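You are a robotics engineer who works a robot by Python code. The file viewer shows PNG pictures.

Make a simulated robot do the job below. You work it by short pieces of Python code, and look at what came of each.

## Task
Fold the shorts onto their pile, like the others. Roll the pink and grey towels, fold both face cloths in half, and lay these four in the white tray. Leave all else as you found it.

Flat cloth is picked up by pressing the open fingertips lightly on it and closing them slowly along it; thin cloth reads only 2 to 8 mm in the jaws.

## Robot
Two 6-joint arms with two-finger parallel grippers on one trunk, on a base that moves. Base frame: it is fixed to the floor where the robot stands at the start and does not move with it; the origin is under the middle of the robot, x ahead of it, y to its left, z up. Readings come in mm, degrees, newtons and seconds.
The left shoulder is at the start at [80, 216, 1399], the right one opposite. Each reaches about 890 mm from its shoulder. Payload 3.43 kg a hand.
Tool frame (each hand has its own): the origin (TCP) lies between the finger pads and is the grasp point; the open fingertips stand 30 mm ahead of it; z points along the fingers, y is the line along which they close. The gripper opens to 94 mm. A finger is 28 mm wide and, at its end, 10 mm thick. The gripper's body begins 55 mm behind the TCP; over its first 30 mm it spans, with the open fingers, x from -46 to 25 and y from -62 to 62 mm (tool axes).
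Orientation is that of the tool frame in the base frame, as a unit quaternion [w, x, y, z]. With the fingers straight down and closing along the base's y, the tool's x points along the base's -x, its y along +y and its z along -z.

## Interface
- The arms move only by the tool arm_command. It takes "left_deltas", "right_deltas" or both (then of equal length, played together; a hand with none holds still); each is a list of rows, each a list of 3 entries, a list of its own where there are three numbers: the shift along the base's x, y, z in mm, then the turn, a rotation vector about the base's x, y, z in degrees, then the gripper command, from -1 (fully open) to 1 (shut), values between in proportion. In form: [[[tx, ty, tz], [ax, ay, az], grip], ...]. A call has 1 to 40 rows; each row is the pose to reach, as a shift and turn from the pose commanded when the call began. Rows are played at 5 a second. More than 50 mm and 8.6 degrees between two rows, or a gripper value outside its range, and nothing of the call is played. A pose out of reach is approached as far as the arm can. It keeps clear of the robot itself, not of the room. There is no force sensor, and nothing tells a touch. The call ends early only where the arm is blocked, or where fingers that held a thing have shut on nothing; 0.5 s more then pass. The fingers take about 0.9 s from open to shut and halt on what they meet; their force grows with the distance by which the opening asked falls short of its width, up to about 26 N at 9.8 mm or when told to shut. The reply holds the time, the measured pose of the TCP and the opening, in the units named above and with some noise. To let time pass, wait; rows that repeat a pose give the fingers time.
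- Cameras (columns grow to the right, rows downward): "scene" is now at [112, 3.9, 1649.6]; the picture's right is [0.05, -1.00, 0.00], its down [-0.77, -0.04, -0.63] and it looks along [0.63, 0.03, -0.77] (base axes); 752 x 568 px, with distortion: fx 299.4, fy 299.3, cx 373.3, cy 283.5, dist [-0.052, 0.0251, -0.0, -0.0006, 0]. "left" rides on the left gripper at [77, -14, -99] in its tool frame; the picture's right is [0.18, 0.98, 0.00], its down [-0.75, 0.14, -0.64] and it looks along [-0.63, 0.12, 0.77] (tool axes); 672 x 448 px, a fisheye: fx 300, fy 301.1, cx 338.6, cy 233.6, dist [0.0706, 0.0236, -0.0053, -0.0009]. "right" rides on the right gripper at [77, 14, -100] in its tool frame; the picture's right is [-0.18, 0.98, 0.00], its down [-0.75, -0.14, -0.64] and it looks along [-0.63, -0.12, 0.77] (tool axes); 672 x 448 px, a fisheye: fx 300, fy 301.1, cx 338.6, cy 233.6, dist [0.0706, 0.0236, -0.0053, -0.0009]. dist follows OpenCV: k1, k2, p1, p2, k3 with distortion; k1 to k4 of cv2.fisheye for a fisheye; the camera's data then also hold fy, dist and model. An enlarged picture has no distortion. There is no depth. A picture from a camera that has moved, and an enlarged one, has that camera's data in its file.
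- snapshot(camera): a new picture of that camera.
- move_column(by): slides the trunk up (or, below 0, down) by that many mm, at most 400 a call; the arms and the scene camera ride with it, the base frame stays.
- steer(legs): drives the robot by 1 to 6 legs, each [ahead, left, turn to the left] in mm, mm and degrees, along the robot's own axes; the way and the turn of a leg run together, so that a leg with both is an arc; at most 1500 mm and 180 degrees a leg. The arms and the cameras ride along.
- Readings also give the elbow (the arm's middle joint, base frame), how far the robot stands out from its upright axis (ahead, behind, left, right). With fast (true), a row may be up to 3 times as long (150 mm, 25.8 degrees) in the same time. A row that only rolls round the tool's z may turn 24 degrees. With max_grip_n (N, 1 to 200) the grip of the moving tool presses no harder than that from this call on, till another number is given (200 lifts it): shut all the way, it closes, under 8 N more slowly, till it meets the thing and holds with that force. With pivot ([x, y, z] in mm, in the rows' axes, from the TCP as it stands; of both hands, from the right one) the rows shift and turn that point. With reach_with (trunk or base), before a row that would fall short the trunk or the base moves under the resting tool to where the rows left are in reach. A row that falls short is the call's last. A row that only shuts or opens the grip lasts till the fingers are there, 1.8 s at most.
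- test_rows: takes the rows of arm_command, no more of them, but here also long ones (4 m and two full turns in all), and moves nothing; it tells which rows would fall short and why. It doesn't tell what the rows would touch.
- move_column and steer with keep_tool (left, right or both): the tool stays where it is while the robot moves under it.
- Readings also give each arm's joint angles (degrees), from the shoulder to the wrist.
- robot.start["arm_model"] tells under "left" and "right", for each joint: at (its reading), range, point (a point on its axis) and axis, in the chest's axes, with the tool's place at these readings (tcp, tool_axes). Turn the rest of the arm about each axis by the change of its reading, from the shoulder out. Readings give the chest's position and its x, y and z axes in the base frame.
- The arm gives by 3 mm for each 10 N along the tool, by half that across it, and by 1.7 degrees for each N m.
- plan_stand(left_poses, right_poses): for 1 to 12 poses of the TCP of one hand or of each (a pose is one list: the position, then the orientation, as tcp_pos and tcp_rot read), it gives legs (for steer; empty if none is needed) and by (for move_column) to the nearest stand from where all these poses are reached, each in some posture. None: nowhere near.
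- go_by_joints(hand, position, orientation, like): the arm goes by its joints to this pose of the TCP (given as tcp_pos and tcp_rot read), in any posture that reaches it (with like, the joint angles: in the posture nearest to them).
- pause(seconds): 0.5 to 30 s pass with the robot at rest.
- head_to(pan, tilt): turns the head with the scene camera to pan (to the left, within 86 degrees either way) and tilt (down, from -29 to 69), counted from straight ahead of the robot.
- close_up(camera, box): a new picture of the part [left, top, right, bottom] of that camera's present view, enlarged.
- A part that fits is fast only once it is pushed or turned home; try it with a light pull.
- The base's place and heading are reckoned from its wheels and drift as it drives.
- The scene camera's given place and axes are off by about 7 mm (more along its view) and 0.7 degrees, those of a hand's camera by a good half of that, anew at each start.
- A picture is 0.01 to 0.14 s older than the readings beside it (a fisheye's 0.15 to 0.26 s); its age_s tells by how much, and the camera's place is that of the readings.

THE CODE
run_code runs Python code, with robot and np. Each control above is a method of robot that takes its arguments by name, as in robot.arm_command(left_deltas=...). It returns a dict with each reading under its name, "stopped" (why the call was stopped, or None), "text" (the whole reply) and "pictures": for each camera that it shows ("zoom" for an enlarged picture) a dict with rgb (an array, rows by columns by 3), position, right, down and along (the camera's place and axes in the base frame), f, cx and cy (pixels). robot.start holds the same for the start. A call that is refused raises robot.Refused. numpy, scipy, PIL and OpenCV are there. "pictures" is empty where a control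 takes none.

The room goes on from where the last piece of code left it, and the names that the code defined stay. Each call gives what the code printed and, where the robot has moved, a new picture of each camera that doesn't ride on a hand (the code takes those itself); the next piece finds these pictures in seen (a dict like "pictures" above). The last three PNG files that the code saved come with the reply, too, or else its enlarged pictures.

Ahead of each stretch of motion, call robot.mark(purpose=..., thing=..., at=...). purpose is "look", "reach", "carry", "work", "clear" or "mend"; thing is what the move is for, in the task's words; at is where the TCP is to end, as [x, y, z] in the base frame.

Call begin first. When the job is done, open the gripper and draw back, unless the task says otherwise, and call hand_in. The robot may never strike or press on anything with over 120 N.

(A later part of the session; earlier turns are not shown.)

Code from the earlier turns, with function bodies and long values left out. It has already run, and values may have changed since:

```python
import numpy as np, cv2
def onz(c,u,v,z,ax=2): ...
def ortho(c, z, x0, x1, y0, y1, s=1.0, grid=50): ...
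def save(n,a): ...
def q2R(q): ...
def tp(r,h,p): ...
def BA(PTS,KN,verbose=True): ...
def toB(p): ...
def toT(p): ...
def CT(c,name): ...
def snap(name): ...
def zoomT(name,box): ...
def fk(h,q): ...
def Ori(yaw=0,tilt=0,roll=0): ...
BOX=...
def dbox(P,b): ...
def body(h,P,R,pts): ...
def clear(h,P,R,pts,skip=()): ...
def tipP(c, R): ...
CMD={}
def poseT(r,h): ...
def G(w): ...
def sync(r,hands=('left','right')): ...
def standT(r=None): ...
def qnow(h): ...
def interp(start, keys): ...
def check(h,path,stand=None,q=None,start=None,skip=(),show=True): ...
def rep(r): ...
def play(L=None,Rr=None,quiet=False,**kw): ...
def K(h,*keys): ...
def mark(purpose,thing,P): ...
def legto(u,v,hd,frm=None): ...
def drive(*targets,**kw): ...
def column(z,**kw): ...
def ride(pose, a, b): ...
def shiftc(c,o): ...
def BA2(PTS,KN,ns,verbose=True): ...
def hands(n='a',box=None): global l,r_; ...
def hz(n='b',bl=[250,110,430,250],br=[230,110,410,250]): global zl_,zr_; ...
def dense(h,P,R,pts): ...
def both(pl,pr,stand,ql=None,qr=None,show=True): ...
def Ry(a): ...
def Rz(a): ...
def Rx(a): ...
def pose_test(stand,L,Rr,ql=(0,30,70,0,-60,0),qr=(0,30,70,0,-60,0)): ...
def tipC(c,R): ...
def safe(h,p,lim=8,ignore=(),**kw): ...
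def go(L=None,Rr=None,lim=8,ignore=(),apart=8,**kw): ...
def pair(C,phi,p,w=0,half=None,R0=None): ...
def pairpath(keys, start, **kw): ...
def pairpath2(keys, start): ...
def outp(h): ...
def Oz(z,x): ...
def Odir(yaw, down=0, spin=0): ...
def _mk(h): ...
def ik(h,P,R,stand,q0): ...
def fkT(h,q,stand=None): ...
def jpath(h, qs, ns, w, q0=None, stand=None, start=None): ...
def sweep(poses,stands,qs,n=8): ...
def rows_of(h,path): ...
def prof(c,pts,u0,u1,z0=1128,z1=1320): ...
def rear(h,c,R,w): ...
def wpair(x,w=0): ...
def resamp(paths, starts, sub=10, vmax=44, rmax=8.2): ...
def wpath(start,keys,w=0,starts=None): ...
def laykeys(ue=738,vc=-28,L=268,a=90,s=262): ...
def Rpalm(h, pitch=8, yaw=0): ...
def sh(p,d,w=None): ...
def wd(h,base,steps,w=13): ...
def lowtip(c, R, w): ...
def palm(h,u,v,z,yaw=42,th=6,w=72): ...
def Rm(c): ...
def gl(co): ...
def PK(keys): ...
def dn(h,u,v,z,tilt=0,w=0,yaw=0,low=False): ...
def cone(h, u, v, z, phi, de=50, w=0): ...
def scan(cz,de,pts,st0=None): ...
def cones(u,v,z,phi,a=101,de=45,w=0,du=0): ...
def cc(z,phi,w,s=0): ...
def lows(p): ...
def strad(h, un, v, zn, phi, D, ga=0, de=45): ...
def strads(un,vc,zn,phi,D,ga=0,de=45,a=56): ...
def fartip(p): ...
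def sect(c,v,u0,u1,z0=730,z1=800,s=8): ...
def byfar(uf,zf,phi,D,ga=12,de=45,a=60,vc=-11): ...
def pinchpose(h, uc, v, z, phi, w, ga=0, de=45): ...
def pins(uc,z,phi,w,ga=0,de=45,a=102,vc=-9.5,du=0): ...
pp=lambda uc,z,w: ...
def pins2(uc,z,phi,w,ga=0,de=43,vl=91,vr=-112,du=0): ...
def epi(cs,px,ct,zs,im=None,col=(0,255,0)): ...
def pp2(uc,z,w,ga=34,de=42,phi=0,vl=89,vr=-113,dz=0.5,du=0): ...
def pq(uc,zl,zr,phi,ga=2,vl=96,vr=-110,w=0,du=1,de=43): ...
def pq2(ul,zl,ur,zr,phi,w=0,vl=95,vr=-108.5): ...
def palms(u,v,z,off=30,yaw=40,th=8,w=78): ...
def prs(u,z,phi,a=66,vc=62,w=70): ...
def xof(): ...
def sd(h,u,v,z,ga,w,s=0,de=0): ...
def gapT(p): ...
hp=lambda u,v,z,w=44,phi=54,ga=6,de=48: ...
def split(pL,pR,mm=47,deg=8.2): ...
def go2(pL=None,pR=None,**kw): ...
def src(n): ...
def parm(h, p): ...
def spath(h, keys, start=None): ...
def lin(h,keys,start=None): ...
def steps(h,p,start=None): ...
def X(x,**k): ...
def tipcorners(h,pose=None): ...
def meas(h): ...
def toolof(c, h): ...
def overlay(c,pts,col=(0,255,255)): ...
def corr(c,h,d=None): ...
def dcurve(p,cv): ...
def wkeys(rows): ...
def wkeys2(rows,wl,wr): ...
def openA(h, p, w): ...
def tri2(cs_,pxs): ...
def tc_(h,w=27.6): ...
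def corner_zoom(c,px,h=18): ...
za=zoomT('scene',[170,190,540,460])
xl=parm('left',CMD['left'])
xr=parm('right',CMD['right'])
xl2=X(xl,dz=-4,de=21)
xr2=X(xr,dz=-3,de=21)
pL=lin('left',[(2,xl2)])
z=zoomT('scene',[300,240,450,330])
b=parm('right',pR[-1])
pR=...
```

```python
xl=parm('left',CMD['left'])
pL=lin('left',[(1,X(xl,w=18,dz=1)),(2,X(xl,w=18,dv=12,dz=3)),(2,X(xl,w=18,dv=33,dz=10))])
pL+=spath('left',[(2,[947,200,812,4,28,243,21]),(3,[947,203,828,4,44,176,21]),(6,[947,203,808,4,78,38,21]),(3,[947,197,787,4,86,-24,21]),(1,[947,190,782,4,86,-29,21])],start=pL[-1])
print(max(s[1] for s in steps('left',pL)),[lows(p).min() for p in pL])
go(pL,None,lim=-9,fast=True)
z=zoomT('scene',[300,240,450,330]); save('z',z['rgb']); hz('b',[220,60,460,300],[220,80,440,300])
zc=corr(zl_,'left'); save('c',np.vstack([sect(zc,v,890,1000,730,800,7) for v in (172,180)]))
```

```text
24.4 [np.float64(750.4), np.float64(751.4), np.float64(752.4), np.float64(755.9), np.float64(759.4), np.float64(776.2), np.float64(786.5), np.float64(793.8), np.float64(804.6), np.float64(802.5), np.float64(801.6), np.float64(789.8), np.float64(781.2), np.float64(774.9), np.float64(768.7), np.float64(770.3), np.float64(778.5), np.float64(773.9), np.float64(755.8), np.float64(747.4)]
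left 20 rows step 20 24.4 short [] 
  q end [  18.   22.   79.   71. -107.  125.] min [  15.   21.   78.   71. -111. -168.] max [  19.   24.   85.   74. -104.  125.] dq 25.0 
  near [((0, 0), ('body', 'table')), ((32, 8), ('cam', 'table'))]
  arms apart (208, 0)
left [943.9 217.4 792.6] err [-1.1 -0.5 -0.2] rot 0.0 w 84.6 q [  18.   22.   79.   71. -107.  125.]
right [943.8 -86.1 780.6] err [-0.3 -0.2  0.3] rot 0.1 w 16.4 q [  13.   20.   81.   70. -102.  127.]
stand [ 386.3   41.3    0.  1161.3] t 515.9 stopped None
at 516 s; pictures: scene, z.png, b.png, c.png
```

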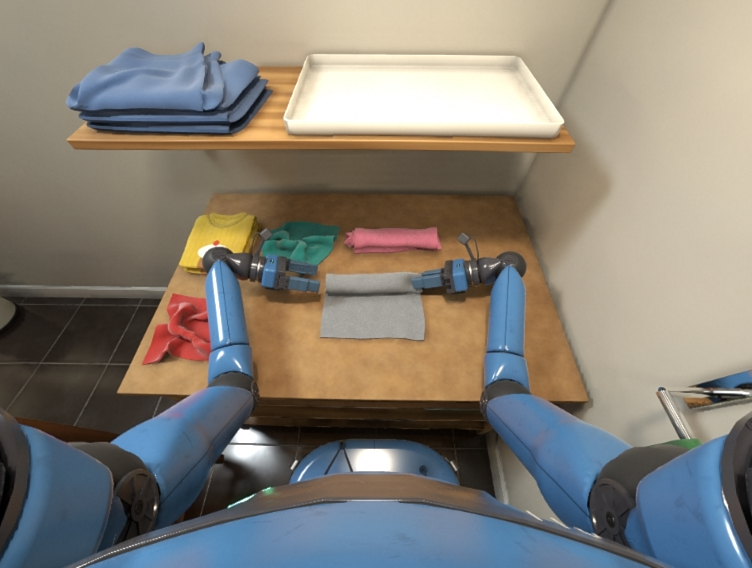

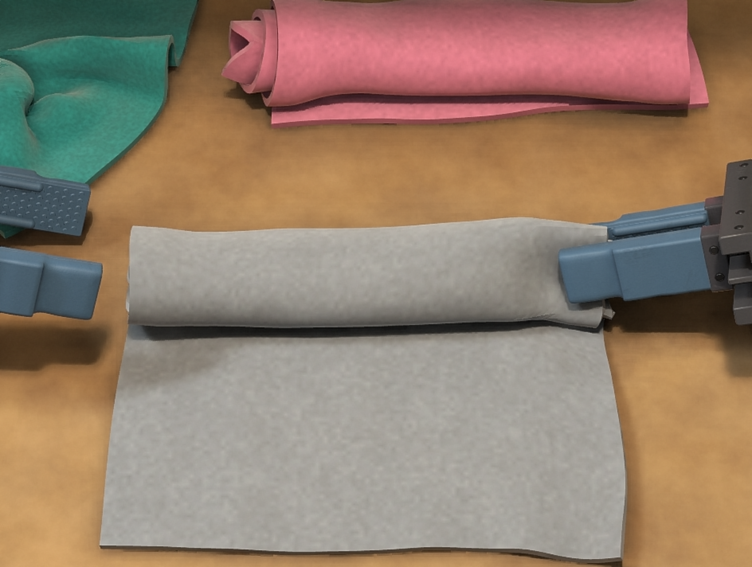

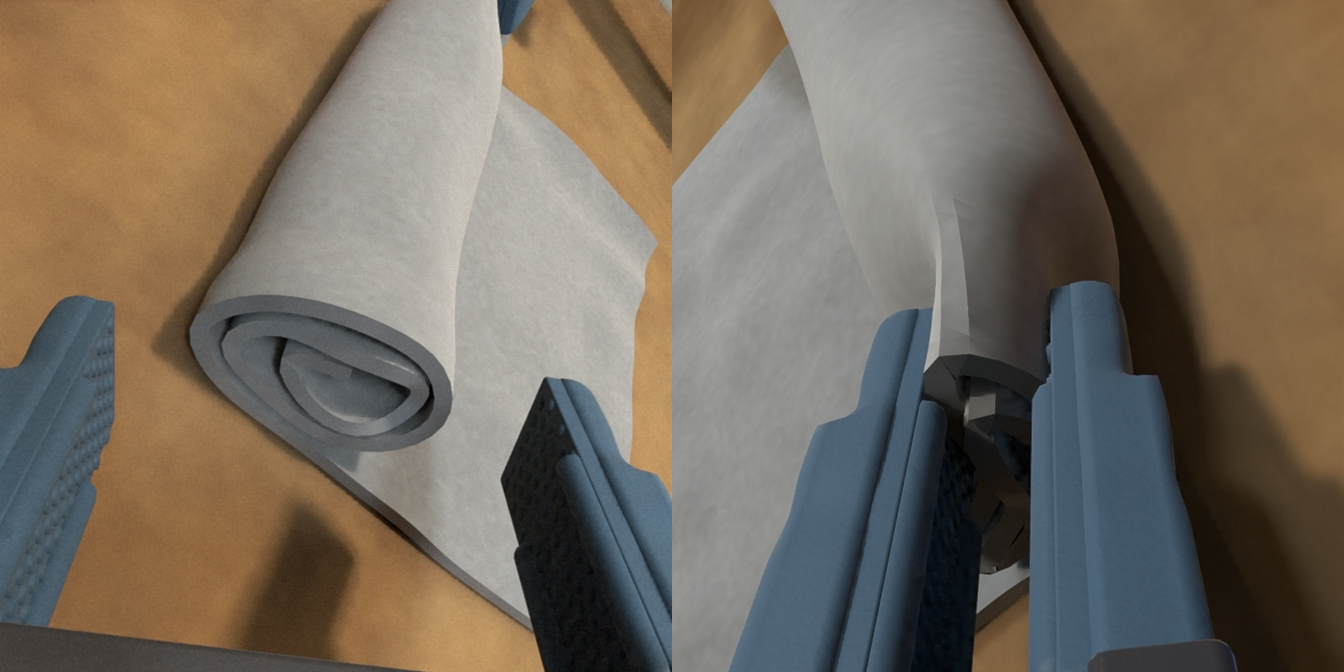

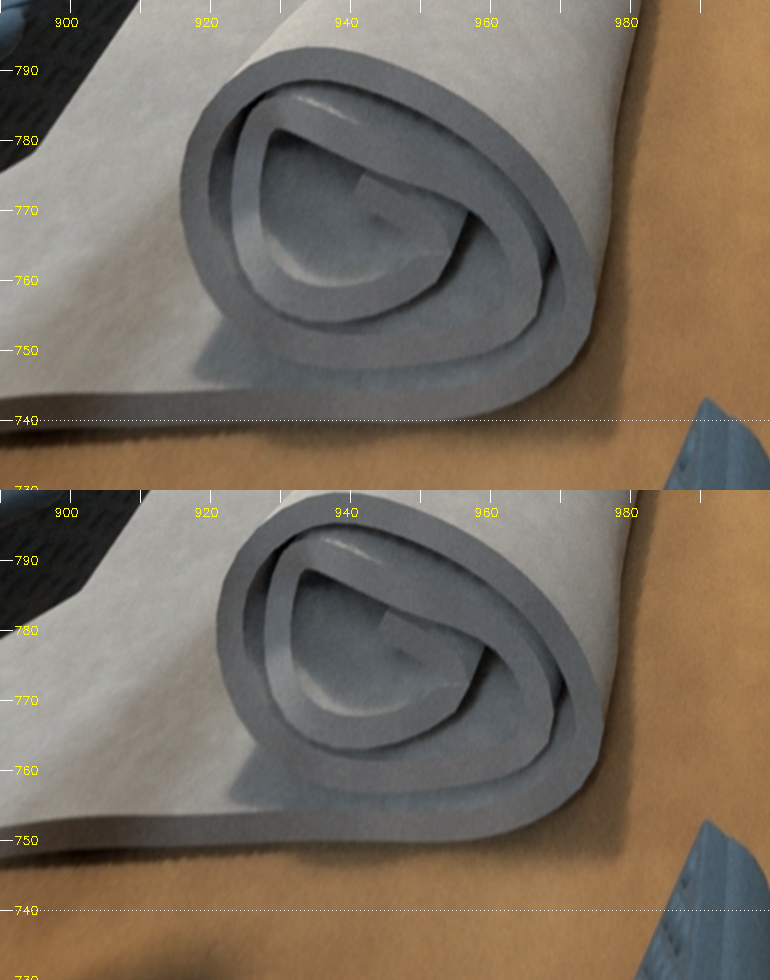

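```python
pL=spath('left',[(1,[947,176,778.5,4,86,-30,21]),(2,[947,153,777,4,84,-30,21])])
b=parm('left',pL[-1])
pL+=lin('left',[(1,X(b,w=64,dz=-4,du=-0.5)),(1,X(b,w=46,dz=-7,du=-1)),(1,X(b,w=28,dz=-8,du=-1)),(1,X(b,w=13,dz=-8,du=-1)),(1,X(b,w=13,dz=-7.5,du=-1))],start=pL[-1])
mark('reach','grey towel',pL[-1][0])
r=go(pL,None,lim=-9)
pL,pR=wkeys2([(3,(946,946),47.5,106,786,4,(0,0),16),(7,(946,946),48,106.5,800,4,(100,100),15),(6,(955,955),48,106.5,806,4,(178,178),21),(3,(968,968),48,106.5,790,4,(203,203),26),(2,(980,980),48,106.5,773,4,(212,212),29)],11,11)
print(max(s[1] for s in steps('left',pL)),[lows(p).min() for p in pL])
mark('work','grey towel',pR[-1][0])
go(pL,pR,lim=-8,fast=True)
z=zoomT('scene',[300,230,450,320]); save('z',z['rgb']); hz('b',[200,40,480,320],[200,40,480,320])
```

```text
left 8 rows step 14 1.0 short [] 
  q end [  14.   20.   80.   71. -103.  126.] min [  14.   20.   80.   71. -106.  126.] max [  16.   21.   81.   71. -103.  127.] dq 1.0 
  near [((-7, 5), ('body', 'table'))]
  arms apart (199, 7)
left [942.8 180.9 780.6] err [-1.3  0.   0.3] rot 0.2 w 16.4 q [  14.   20.   80.   71. -103.  126.]
right [943.7 -86.  780.6] err [-0.4 -0.1  0.3] rot 0.1 w 16.4 q [  13.   20.   81.   70. -102.  127.]
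stand [ 386.1   41.4    0.  1161.3] t 519.5 stopped None
15.2 [np.float64(759.1), np.float64(766.7), np.float64(773.5), np.float64(773.5), np.float64(773.6), np.float64(769.4), np.float64(766.2), np.float64(766.4), np.float64(770.1), np.float64(769.3), np.float64(769.0), np.float64(772.7), np.float64(779.9), np.float64(779.3), np.float64(778.4), np.float64(780.4), np.float64(782.2), np.float64(781.8), np.float64(773.8), np.float64(765.6), np.float64(756.2)]
left 21 rows step 11 15.2 short [] 
  q end [  12.   26.   77.   63. -103. -114.] min [  12.   20.   77.   63. -105. -114.] max [  15.   26.   83.   77. -103.  117.] dq 15.0 
  near [((2, 0), ('body', 'table')), ((7, 20), ('cam', 'table'))]
right 21 rows step 11 15.2 short [] 
  q end [  10.   26.   78.   63. -102. -113.] min [  10.   20.   78.   63. -103. -113.] max [  13.   26.   84.   77. -101.  118.] dq 15.0 
  near [((2, 0), ('body', 'table')), ((7, 20), ('cam', 'table'))]
  arms apart (199, 20)
left [976.7 180.4 787.4] err [-1.5 -0.3 -0.1] rot 0.2 w 13.9 q [  11.   26.   77.   63. -103. -114.]
right [977.9 -84.1 787.8] err [-0.3  0.6  0.3] rot 0.3 w 14.3 q [  10.   25.   78.   63. -102. -113.]
stand [ 386.6   41.5    0.  1161.3] t 524.2 stopped None
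at 524 s; pictures: scene, z.png, b.png
```

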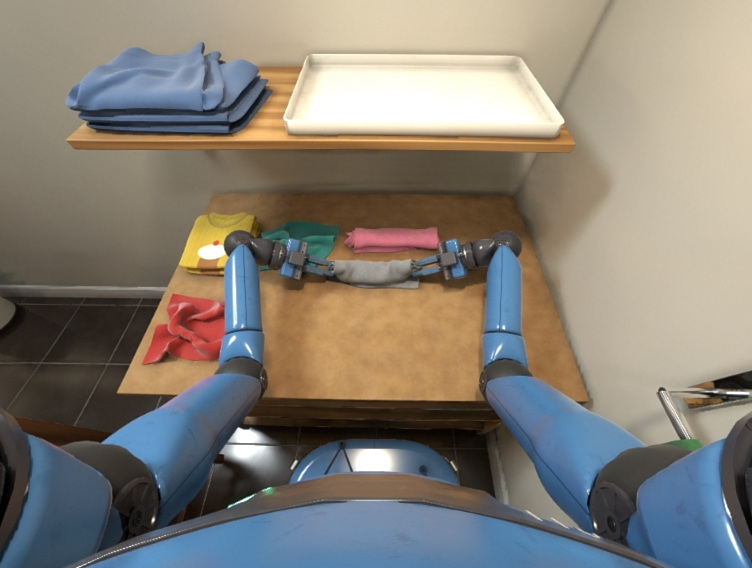

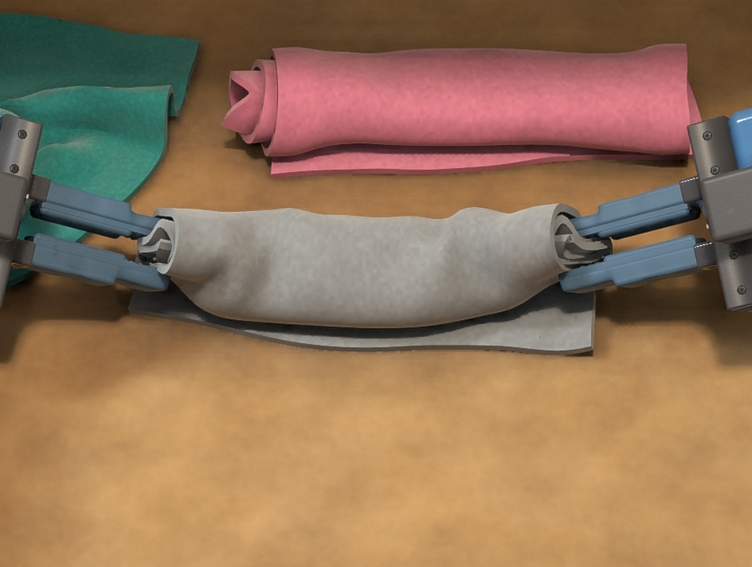

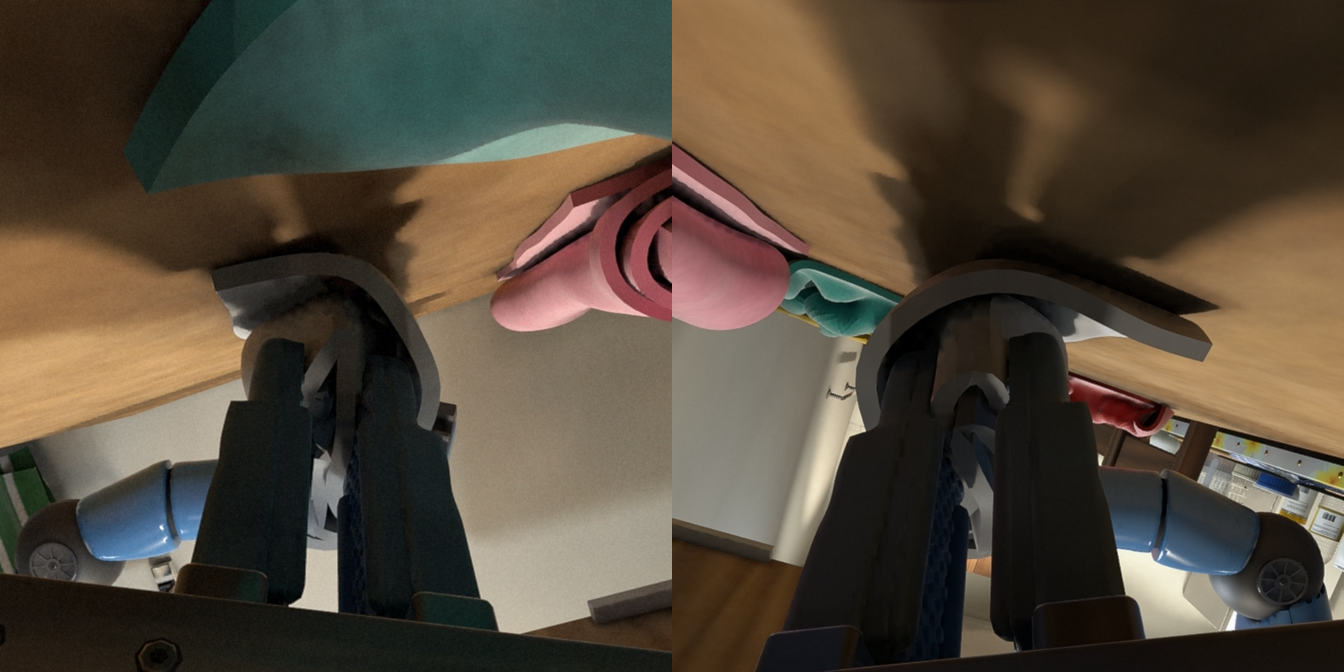

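```python
pL,pR=wkeys2([(3,(972,970),48,106.5,772,4,(214,228),29)],11,11)
def openA2(p,w,wm=14):
    P,R,w0=p; y=R[:,1]*(-np.sign(R[0,1])); return [P+y*(w-wm-6)/2,R,w]
for h,p,sg,w_ in (('left',pL,1,40),('right',pR,-1,34)):
    b=p[-1]; a1=openA2(b,26); a2=openA2(b,w_); a2[0][2]+=2
    p+=[a1,a2,sh(a2,[0,sg*1,0]),sh(a2,[0,sg*10,1]),sh(a2,[0,sg*22,4]),sh(a2,[0,sg*36,12]),sh(a2,[0,sg*44,26])]
print([lows(p)[[0,2,3]].tolist() for p in pL],[lows(p)[[0,2,3]].tolist() for p in pR])
go(pL[:3],pR[:3],lim=-8)
mark('clear','grey towel',pR[-1][0])
go(pL[3:],pR[3:],lim=-8)
z=zoomT('scene',[300,220,450,310]); save('z',z['rgb']); hz('b',[200,40,480,320],[200,40,480,320])
```

```text
[[755.8, 771.4, 778.5], [755.4, 770.8, 778.6], [755.0, 770.1, 778.7], [749.9, 768.7, 777.2], [745.0, 767.2, 775.8], [745.0, 767.2, 775.8], [746.0, 768.2, 776.8], [749.0, 771.2, 779.8], [757.0, 779.2, 787.8], [771.0, 793.2, 801.8]] [[755.4, 769.4, 781.7], [754.8, 767.2, 785.4], [754.3, 765.4, 789.5], [747.5, 763.5, 787.5], [744.3, 762.9, 786.9], [744.3, 762.9, 786.9], [745.3, 763.9, 787.9], [748.3, 766.9, 790.9], [756.3, 774.9, 798.9], [770.3, 788.9, 812.9]]
left 3 rows step 3 0.7 short [] 
  q end [  12.   25.   79.   63. -103. -116.] min [  12.   25.   78.   63. -103. -116.] max [  12.   26.   79.   63. -103. -115.] dq 1.0 
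  near [((7, 0), ('cam', 'table'))]
right 3 rows step 3 5.3 short [] 
  q end [  10.   24.   80.   63. -102. -129.] min [  10.   24.   78.   63. -102. -129.] max [  10.   25.   80.   63. -102. -118.] dq 5.0 
  near [((10, 0), ('cam', 'table'))]
  arms apart (199, 0)
left [968.5 180.2 785.7] err [-1.6 -0.4 -0.8] rot 0.1 w 13.9 q [  12.   24.   79.   63. -103. -116.]
right [968.1 -84.2 786.5] err [-0.1  0.5 -0. ] rot 0.4 w 13.9 q [  10.   24.   81.   63. -102. -128.]
stand [ 386.7   41.5    0.  1161.3] t 525.2 stopped None
left 7 rows step 16 0 short [] 
  q end [  17.   26.   81.   65. -109. -115.] min [  12.   23.   79.   63. -109. -117.] max [  17.   26.   81.   65. -103. -115.] dq 2.0 
  near [((4, 1), ('cam', 'table'))]
right 7 rows step 16 0 short [] 
  q end [  16.   25.   82.   64. -108. -128.] min [  11.   23.   80.   63. -108. -130.] max [  16.   25.   82.   64. -102. -128.] dq 2.0 
  near [((14, 1), ('cam', 'table'))]
  arms apart (201, 0)
left [960.6 227.1 809.7] err [-1.1  0.3  0. ] rot 0.1 w 40.0 q [  17.   26.   82.   65. -109. -115.]
right [ 962.6 -130.6  810.3] err [-0.7  0.2  0.3] rot 0.2 w 34.1 q [  16.   25.   82.   65. -109. -128.]
stand [ 386.4   41.5    0.  1161.3] t 527.0 stopped None
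at 527 s; pictures: scene, z.png, b.png
```

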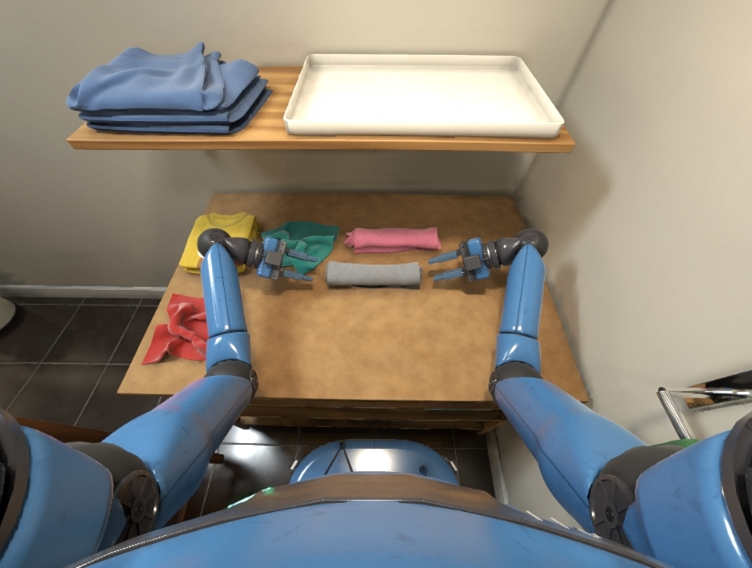

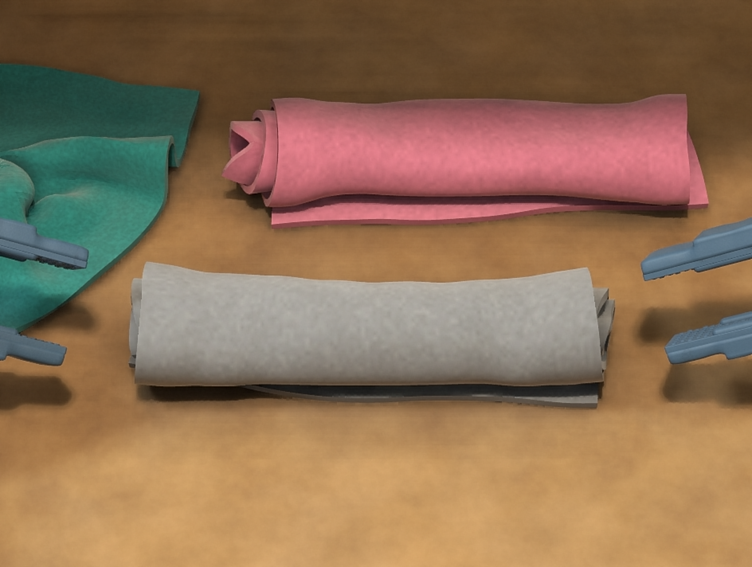

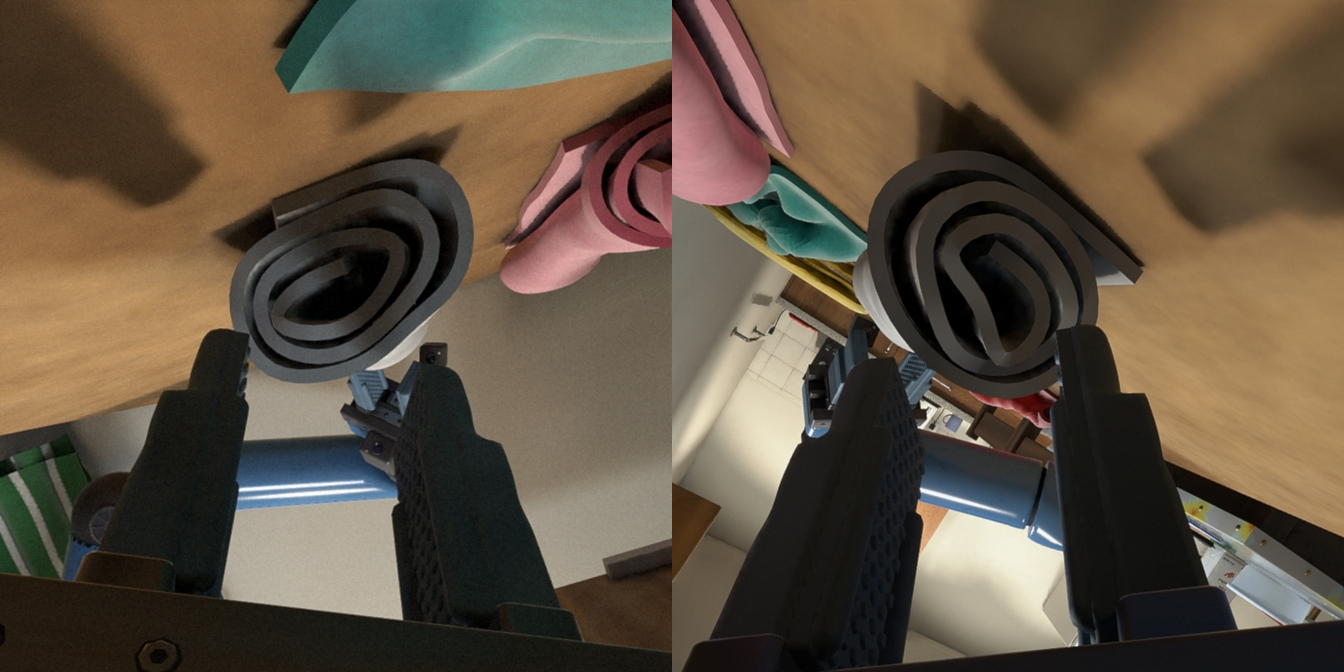

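```python
zt=zoomT('scene',[270,30,580,170])
save('o',np.vstack([ortho(za,zz,1000,1380,-360,300,1.3,50) for zz in (1120,1150)]))
save('z',np.vstack([ortho(zt,zz,1000,1380,-360,300,1.3,50) for zz in (1120,1150)]))
zr1_=zoomT('scene',[125,275,255,380]); zg1_=zoomT('scene',[245,205,355,290])
save('b',np.hstack([zr1_['rgb'],zg1_['rgb']]))
```

```text
at 527 s; pictures: o.png, z.png, b.png
```

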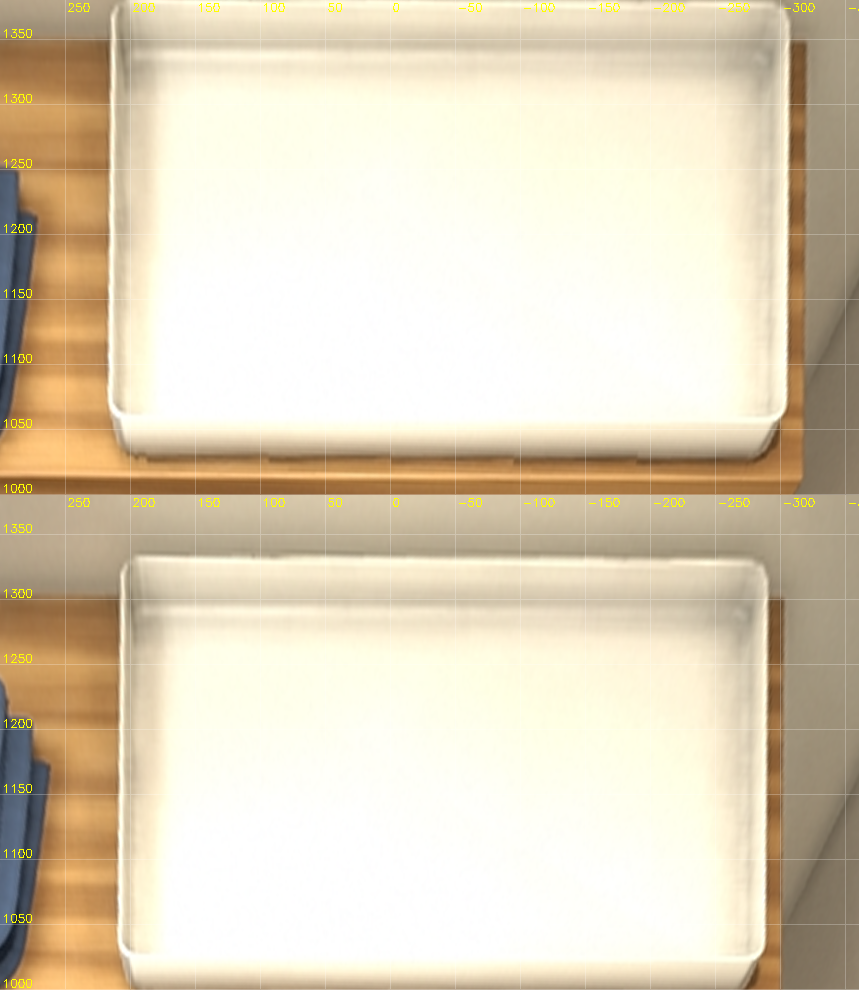

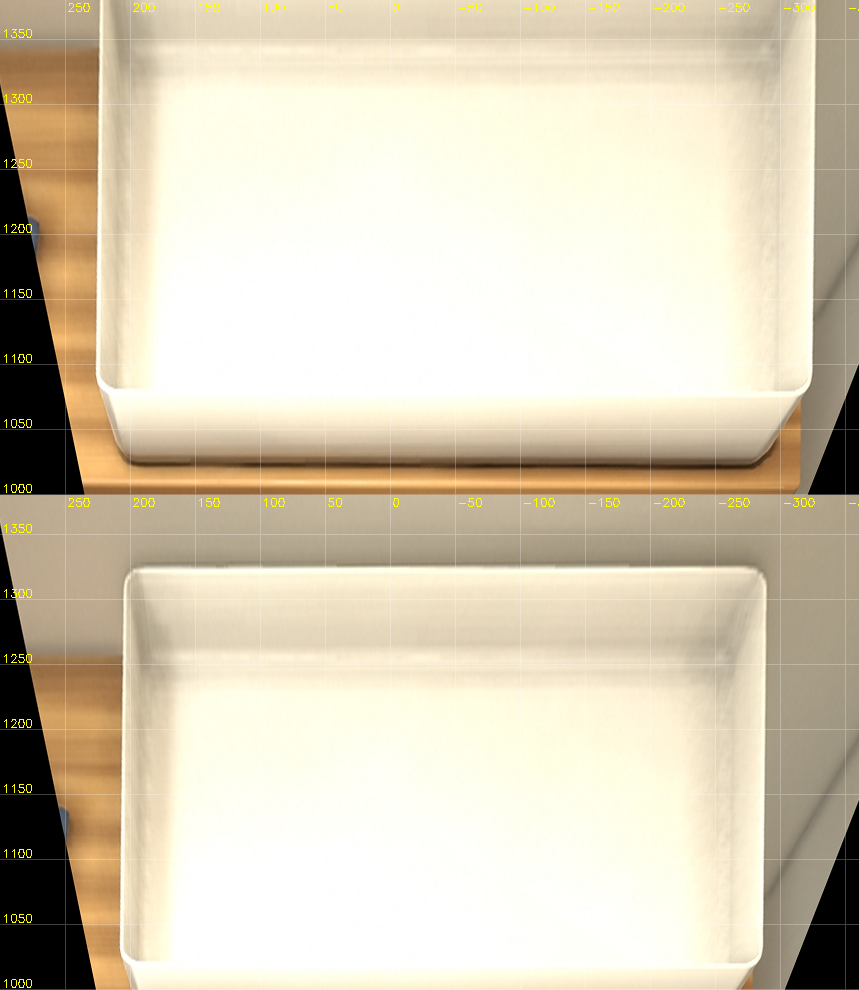

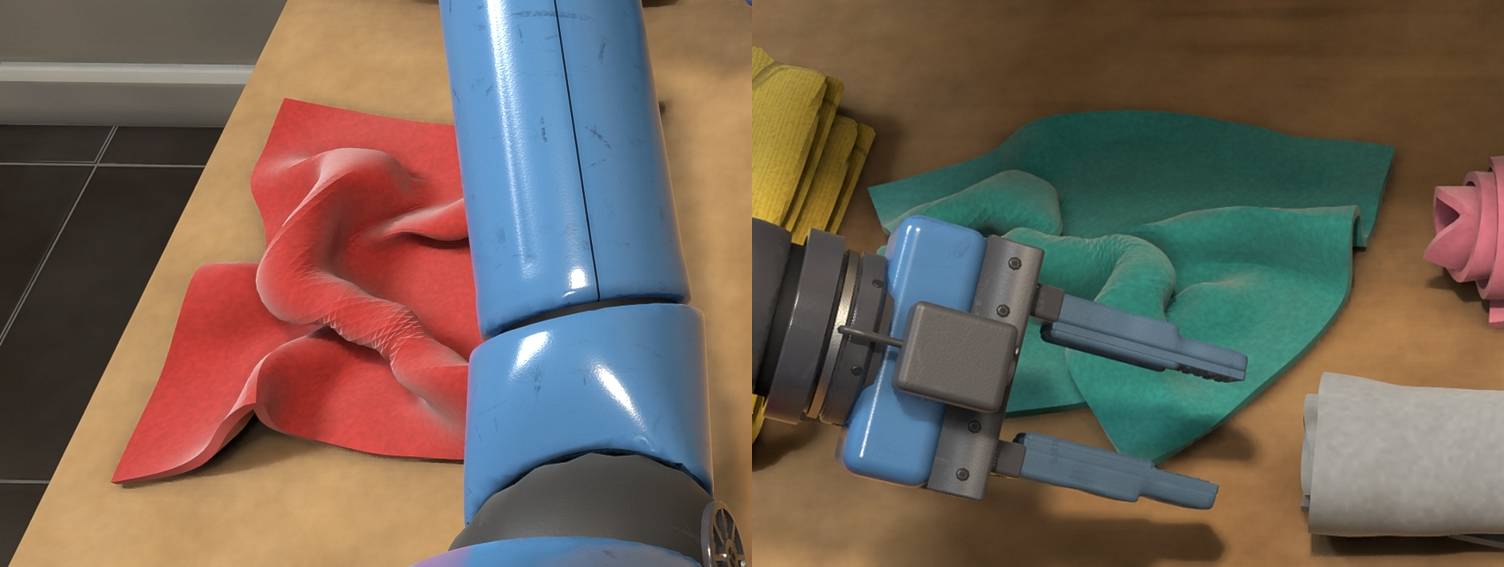

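```python
cs=snap('scene')
save('o',np.hstack([ortho(zg1_,746,940,1240,130,430,2.2,50),ortho(zr1_,746,680,980,340,640,2.2,50)]))
print([onz(cs,*p,745).round() .tolist() for p in ((260,262),(299,268))])
BOX['tray']=([1020,-290,1116],[1328,208,1150]); BOX['pile']=([1035,262,1116],[1320,600,1185])
def cp(h,u,v,z,yaw=0,phi=0,w=0,de=55):
    # fingers lean inward (de below level), closing along u; phi leans the hand toward me; yaw turns all about z. (u,v,z): the tips' lowest corner between the pads
    sg=1 if h=='left' else -1
    R=Rz(yaw)@Ry(-phi)@Odir(-90*sg,de,0)
    return [np.array([u,v,z],float)-R@np.array([-12,0,29.5]),R,w]
def tryp(name,st,L,Rr,ql=(10,30,70,40,-95,90),qr=(10,30,70,40,-95,90)):
    print(name,st); return pose_test(st,L,Rr,ql,qr)
for cz in (1300,1350,1400):
    tryp('green',(390,230,0,cz),cp('left',1022,370,742),cp('right',1005,262,742,yaw=-35))
    tryp('red',(390,230,0,cz),cp('left',752,572,742),cp('right',775,410,742))
    for u,z_,ph in ((1185,1340,30),(1320,1230,45),(1223,1140,20),(1083,1140,0)):
        tryp('tray%d'%u,(395,40,0,cz),cp('left',u,135,z_,phi=ph),cp('right',u,-65,z_,phi=ph))
```

```text
[[1026.0, 373.0, 745.0], [1005.0, 258.0, 745.0]]
green (390, 230, 0, 1300)
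  left [  5.  37.  43.  35. -84.  80.] 0.0 [(52, 'body', 'table'), (103, 'fore', 'shelf')]
  right [-17.  22.  68.  23. -63. 137.] 0.0 [(52, 'body', 'table'), (131, 'fore', 'shelf')]
  arms apart (66, 0)
red (390, 230, 0, 1300)
  left [  42.    3.   93.   29. -118.   57.] 17.3 [(10, 'fore', 'chair'), (59, 'body', 'table')]
  right [-42.   8.  87.  27. -73. 129.] 0.0 [(52, 'body', 'table'), (241, 'fore', 'shelf')]
  arms apart (121, 0)
tray1185 (395, 40, 0, 1300)
  left [   0.   86.   51.   36. -103.   99.] 0.0 [(139, 'body', 'back'), (175, 'fore', 'pile')]
  right [   1.   86.   51.   37. -104.   99.] 0.0 [(103, 'shoulder', 'rail1'), (139, 'body', 'back')]
  arms apart (157, 0)
tray1320 (395, 40, 0, 1300)
  left [  0.  89.  14.  40. -65.  70.] 24.2 [(24, 'body', 'back'), (62, 'body', 'pile')]
  right [  1.  89.  14.  40. -65.  69.] 24.3 [(24, 'body', 'back'), (71, 'body', 'tray')]
  arms apart (157, 0)
tray1223 (395, 40, 0, 1300)
  left [  0.  81.  24.  35. -86.  87.] 0.0 [(16, 'body', 'tray'), (34, 'body', 'pile')]
  right [  1.  81.  23.  35. -86.  86.] 0.0 [(16, 'body', 'tray'), (49, 'body', 'shelf')]
  arms apart (157, 0)
tray1083 (395, 40, 0, 1300)
  left [   0.   63.   67.   42. -121.  115.] 29.6 [(40, 'body', 'tray'), (44, 'body', 'pile')]
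  right [   1.   63.   66.   42. -122.  114.] 31.5 [(40, 'body', 'tray'), (73, 'body', 'shelf')]
  arms apart (157, 0)
green (390, 230, 0, 1350)
  left [  5.  47.  14.  38. -69.  69.] 5.2 [(52, 'body', 'table'), (78, 'fore', 'shelf')]
  right [-17.  24.  56.  26. -54. 132.] 0.0 [(52, 'body', 'table'), (131, 'fore', 'shelf')]
  arms apart (66, 0)
red (390, 230, 0, 1350)
  left [  42.    4.   84.   27. -110.   53.] 0.0 [(20, 'fore', 'chair'), (59, 'body', 'table')]
  right [-42.   9.  77.  28. -64. 124.] 0.0 [(52, 'body', 'table'), (241, 'fore', 'shelf')]
  arms apart (121, 0)
tray1185 (395, 40, 0, 1350)
  left [   0.   78.   58.   36. -103.   99.] 0.0 [(139, 'body', 'back'), (175, 'body', 'pile')]
  right [   1.   78.   57.   37. -103.   98.] 0.0 [(104, 'shoulder', 'rail1'), (139, 'body', 'back')]
  arms apart (157, 0)
tray1320 (395, 40, 0, 1350)
  left [  0.  85.  14.  41. -61.  67.] 21.0 [(24, 'body', 'back'), (62, 'body', 'pile')]
  right [  1.  85.  14.  41. -62.  66.] 21.1 [(24, 'body', 'back'), (71, 'body', 'tray')]
  arms apart (157, 0)
tray1223 (395, 40, 0, 1350)
  left [  0.  77.  24.  35. -83.  84.] 0.0 [(16, 'body', 'tray'), (34, 'body', 'pile')]
  right [  1.  77.  24.  36. -83.  84.] 0.0 [(16, 'body', 'tray'), (49, 'body', 'shelf')]
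  arms apart (157, 0)
tray1083 (395, 40, 0, 1350)
  left [   0.   58.   67.   41. -118.  111.] 16.2 [(40, 'body', 'tray'), (44, 'body', 'pile')]
  right [   1.   58.   67.   41. -119.  111.] 18.1 [(40, 'body', 'tray'), (73, 'body', 'shelf')]
  arms apart (157, 0)
green (390, 230, 0, 1400)
  left [  5.  44.  14.  38. -67.  66.] 36.0 [(52, 'body', 'table'), (72, 'fore', 'shelf')]
  right [-17.  29.  37.  32. -42. 123.] 0.0 [(52, 'body', 'table'), (131, 'fore', 'shelf')]
  arms apart (66, 0)
red (390, 230, 0, 1400)
  left [  42.    6.   72.   26. -102.   48.] 0.0 [(38, 'fore', 'chair'), (59, 'body', 'table')]
  right [-42.  12.  65.  31. -56. 118.] 0.0 [(52, 'body', 'table'), (241, 'fore', 'shelf')]
  arms apart (121, 0)
tray1185 (395, 40, 0, 1400)
  left [   0.   71.   62.   36. -101.   98.] 0.0 [(139, 'body', 'back'), (175, 'body', 'pile')]
  right [   1.   71.   62.   37. -102.   97.] 0.0 [(115, 'shoulder', 'rail1'), (139, 'body', 'back')]
  arms apart (157, 0)
tray1320 (395, 40, 0, 1400)
  left [  0.  81.  14.  43. -58.  64.] 21.3 [(24, 'body', 'back'), (62, 'body', 'pile')]
  right [  1.  81.  14.  43. -59.  63.] 21.4 [(24, 'body', 'back'), (71, 'body', 'tray')]
  arms apart (157, 0)
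tray1223 (395, 40, 0, 1400)
  left [  0.  77.  14.  37. -75.  79.] 0.3 [(16, 'body', 'tray'), (34, 'body', 'pile')]
  right [  1.  77.  14.  37. -75.  78.] 0.4 [(16, 'body', 'tray'), (49, 'body', 'shelf')]
  arms apart (157, 0)
tray1083 (395, 40, 0, 1400)
  left [   0.   54.   66.   39. -114.  108.] 0.0 [(40, 'body', 'tray'), (44, 'body', 'pile')]
  right [   1.   54.   66.   39. -114.  107.] 1.9 [(40, 'body', 'tray'), (73, 'body', 'shelf')]
  arms apart (157, 0)
at 527 s; pictures: o.png
```

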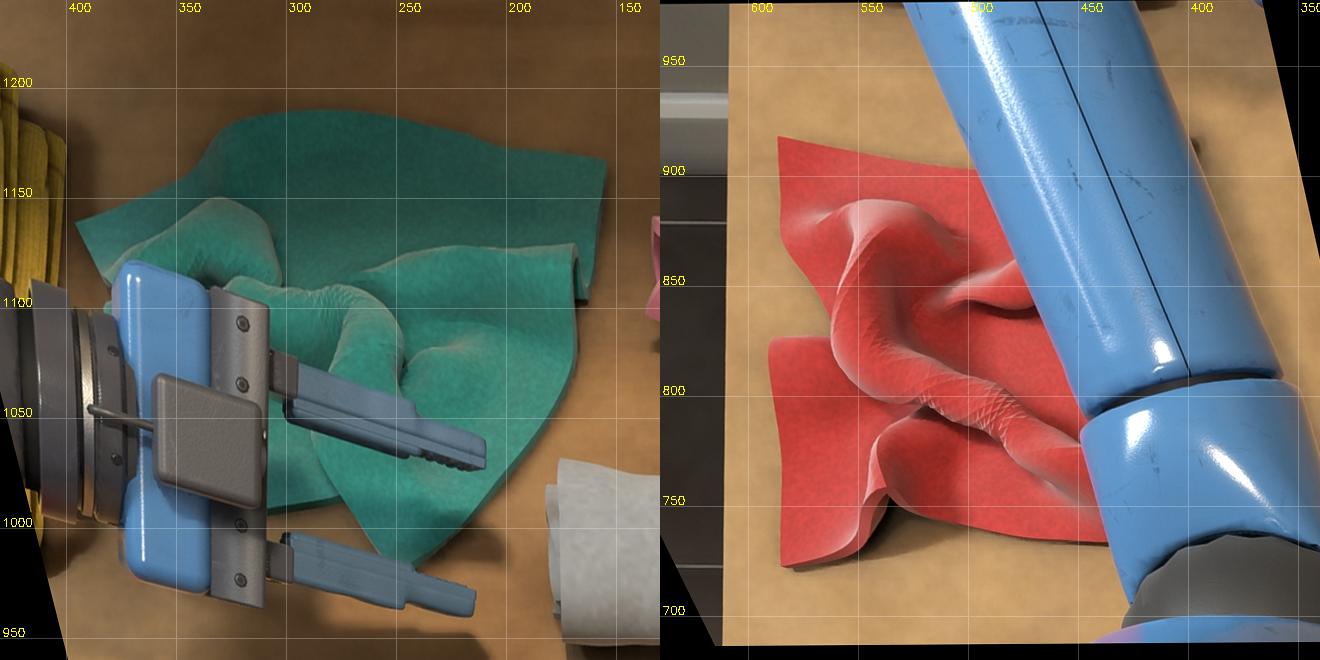

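```python
BOX['shelf']=([1008,-312,1098],[1350,620,1117])
BOX['greyroll']=([935,-85,740],[1008,180,795]); BOX['pinkroll']=([1048,-147,740],[1140,136,795]); BOX['yellow']=([985,400,740],[1230,625,778])
st=standT()
sweep({'left':CMD['left'],'right':CMD['right']},[st,(*st[:3],1320),(388,200,0,1320)],{'left':qnow('left'),'right':qnow('right')},n=10)
cz=1320
for de in (62,68):
    tryp('green',(390,200,0,cz),cp('left',1025,368,742,de=de),cp('right',1005,240,742,yaw=-40,de=de))
    for u,z_,ph in ((1180,1350,25),(1270,1250,40),(1215,1135,20)):
        tryp('tray%d'%u,(395,40,0,cz),cp('left',u,145,z_,phi=ph,de=de),cp('right',u,-85,z_,phi=ph,de=de))
```

```text
sweep [((18, np.float64(1.0)), ('right', 'fore', 'shelf')), ((20, np.float64(1.0)), ('left', 'fore', 'shelf')), ((21, np.float64(0.0)), ('left', 'cam', 'yellow')), ((30, np.float64(0.0)), ('left', 'cam', 'table'))]
 sweep [((17, np.float64(0.78)), ('right', 'fore', 'shelf')), ((19, np.float64(0.44)), ('left', 'fore', 'shelf')), ((37, np.float64(0.44)), ('right', 'fore', 'tray')), ((51, np.float64(0.67)), ('left', 'fore', 'pile'))]
green (390, 200, 0, 1320)
  left [  5.  39.  38.  28. -81.  79.] 0.0 [(23, 'body', 'yellow'), (61, 'body', 'table')]
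  right [-21.  25.  61.  15. -63. 147.] 0.0 [(6, 'body', 'greyroll'), (42, 'body', 'pinkroll')]
  arms apart (58, 0)
tray1180 (395, 40, 0, 1320)
  left [  -1.   88.   46.   29. -107.  100.] 0.0 [(142, 'body', 'back'), (198, 'body', 'pile')]
  right [   1.   88.   46.   30. -108.   99.] 0.0 [(103, 'shoulder', 'rail1'), (142, 'body', 'back')]
  arms apart (153, 0)
tray1270 (395, 40, 0, 1320)
  left [ -1.  80.  39.  28. -80.  86.] 0.0 [(73, 'body', 'back'), (85, 'body', 'pile')]
  right [  1.  80.  39.  29. -81.  84.] 0.0 [(73, 'body', 'back'), (103, 'shoulder', 'rail1')]
  arms apart (153, 0)
tray1215 (395, 40, 0, 1320)
  left [ -1.  74.  37.  28. -91.  91.] 0.0 [(20, 'body', 'tray'), (34, 'body', 'pile')]
  right [  1.  74.  38.  28. -91.  90.] 0.0 [(19, 'body', 'tray'), (52, 'body', 'shelf')]
  arms apart (153, 0)
green (390, 200, 0, 1320)
  left [  3.  37.  43.  22. -82.  84.] 0.0 [(30, 'body', 'yellow'), (68, 'body', 'table')]
  right [-22.  29.  57.  11. -67. 149.] 0.0 [(13, 'body', 'greyroll'), (41, 'body', 'pinkroll')]
  arms apart (30, 0)
tray1180 (395, 40, 0, 1320)
  left [  -3.   89.   46.   22. -108.  100.] 0.0 [(145, 'body', 'back'), (205, 'upper', 'pile')]
  right [  -1.   89.   47.   23. -109.   99.] 0.0 [(103, 'shoulder', 'rail1'), (145, 'body', 'back')]
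  arms apart (115, 0)
tray1270 (395, 40, 0, 1320)
  left [ -3.  79.  42.  20. -81.  89.] 0.0 [(78, 'body', 'back'), (93, 'body', 'pile')]
  right [ -1.  79.  43.  21. -82.  88.] 0.0 [(78, 'body', 'back'), (103, 'shoulder', 'rail1')]
  arms apart (115, 0)
tray1215 (395, 40, 0, 1320)
  left [ -3.  74.  39.  21. -92.  94.] 0.0 [(25, 'body', 'tray'), (46, 'body', 'pile')]
  right [ -1.  74.  40.  22. -92.  92.] 0.0 [(25, 'body', 'tray'), (58, 'body', 'shelf')]
  arms apart (115, 0)
at 527 s; pictures: none, as the robot has not moved
```

```python
xl=parm('left',CMD['left']); xr=parm('right',CMD['right']); print(xl.round(1),xr.round(1))
pL=spath('left',[(2,X(xl,du=-15,dz=28,ds=-25,de=33)),(5,X(xl,u=895,v=190,z=835,s=85,de=42,w=38,ga=2))])
pR=spath('right',[(2,X(xr,du=-15,dz=28,ds=-25,de=33)),(5,X(xr,u=885,v=-30,z=850,s=95,de=42,w=38,ga=10))])
print(max(s[1] for s in steps('left',pL)),max(s[1] for s in steps('right',pR)))
mark('reach','green face cloth',[1005,240,770])
go(pL,pR,lim=8,fast=True)
st=standT()
sweep({'left':CMD['left'],'right':CMD['right']},[st,(*st[:3],1320),(388,200,0,1320)],{'left':qnow('left'),'right':qnow('right')},n=10)
column(1320); drive((388,200,0))
zg1_=zoomT('scene',[250,215,400,330]); save('z',zg1_['rgb']); hands('a')
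save('o',ortho(zg1_,746,930,1230,130,430,2.5,50))
```

```text
[963.5 200.6 795.1   4.   40.  214.   29. ] [ 965.2 -104.7  795.5    4.    34.   228.    29. ]
25.1 28.1
left 7 rows step 19 25.1 short [(2, 4), (3, 11), (4, 17), (5, 24), (6, 30)] 
  q end [  14.   20.  106.   58. -122.   28.] min [  14.   20.   86.   58. -122. -100.] max [  17.   25.  106.   64. -112.   28.] dq 26.0 
  near [((34, 0), ('cam', 'yellow')), ((44, 6), ('upper', 'table'))]
right 7 rows step 30 28.1 short [(3, 2), (4, 3)] 
  q end [   4.   15.  117.   54. -113.   32.] min [   4.   15.   87.   54. -115. -113.] max [  15.   25.  117.   64. -110.   32.] dq 31.0 
  near [((42, 5), ('upper', 'table'))]
  arms apart (203, 6)
NOT PLAYED
Traceback (most recent call last):
  File "code261", line 7, in <module>
    go(pL,pR,lim=8,fast=True)
    ~~^^^^^^^^^^^^^^^^^^^^^^^
  File "code59", line 20, in go
    if not ok: print('NOT PLAYED'); raise SystemExit
                                    ^^^^^^^^^^^^^^^^
SystemExit
at 527 s; pictures: none, as the robot has not moved
```

```python
pL=spath('left',[(2,X(xl,du=-12,dz=24,ds=-25,de=29)),(5,X(xl,u=915,v=180,z=825,s=90,de=29,w=38,ga=8))])
pR=spath('right',[(2,X(xr,du=-12,dz=24,ds=-25,de=29)),(5,X(xr,u=905,v=-40,z=845,s=110,de=32,w=38,ga=14))])
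print(max(s[1] for s in steps('left',pL)),max(s[1] for s in steps('right',pR)))
go(pL,pR,lim=8,fast=True)
st=standT()
sweep({'left':CMD['left'],'right':CMD['right']},[st,(*st[:3],1320),(388,200,0,1320)],{'left':qnow('left'),'right':qnow('right')},n=10)
column(1320); drive((388,200,0))
zg1_=zoomT('scene',[250,215,400,330]); save('z',zg1_['rgb']); hands('a')
save('o',ortho(zg1_,746,930,1230,130,430,2.5,50))
```

```text
24.6 23.9
left 7 rows step 16 24.6 short [] 
  q end [  17.   17.  101.   67. -110.   21.] min [  17.   17.   85.   66. -112. -101.] max [  18.   25.  101.   67. -110.   21.] dq 26.0 
  near [((30, 0), ('cam', 'yellow')), ((42, 0), ('cam', 'table'))]
right 7 rows step 25 23.9 short [] 
  q end [   9.   13.  113.   60. -104.   13.] min [   9.   13.   85.   60. -111. -114.] max [  16.   25.  113.   67. -104.   13.] dq 27.0 
  near [((44, 4), ('upper', 'table'))]
  arms apart (206, 6)
left [910.2 205.8 839.5] err [-1.2 -0.2 -0. ] rot 0.2 w 36.9 q [  16.   17.  101.   67. -110.   21.]
right [897.5 -64.  860.8] err [-1.3  0.7 -0.1] rot 0.3 w 38.1 q [   9.   12.  113.   60. -104.   13.]
stand [ 386.    41.6    0.  1161.3] t 529.4 stopped None
 sweep [((45, np.float64(0.0)), ('left', 'upper', 'table')), ((51, np.float64(0.0)), ('right', 'upper', 'table')), ((57, np.float64(1.0)), ('left', 'body', 'shelf')), ((78, np.float64(1.0)), ('left', 'body', 'tray'))]
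 sweep [((55, np.float64(0.78)), ('left', 'body', 'shelf')), ((78, np.float64(0.0)), ('left', 'body', 'tray')), ((83, np.float64(0.56)), ('right', 'body', 'shelf')), ((85, np.float64(0.89)), ('left', 'body', 'pile'))]
left [910.2 206.3 997.3] err [0. 0. 0.] rot 0.0 w 36.9 q [  17.   17.  101.   67. -110.   21.]
right [ 898.3  -64.4 1019. ] err [0. 0. 0.] rot 0.0 w 38.1 q [   9.   12.  113.   60. -104.   13.]
stand [ 386.7   41.5    0.  1319.5] t 531.9 stopped None
left [911.4 362.2 997.7] err [0. 0. 0.] rot 0.0 w 36.9 q [  17.   17.  101.   67. -110.   21.]
right [ 899.2   91.5 1019.8] err [0. 0. 0.] rot 0.0 w 38.1 q [   9.   12.  113.   60. -104.   13.]
stand [ 387.5  198.3    0.1 1319.5] t 533.9 stopped None
at 534 s; pictures: scene, z.png, a.png, o.png
```

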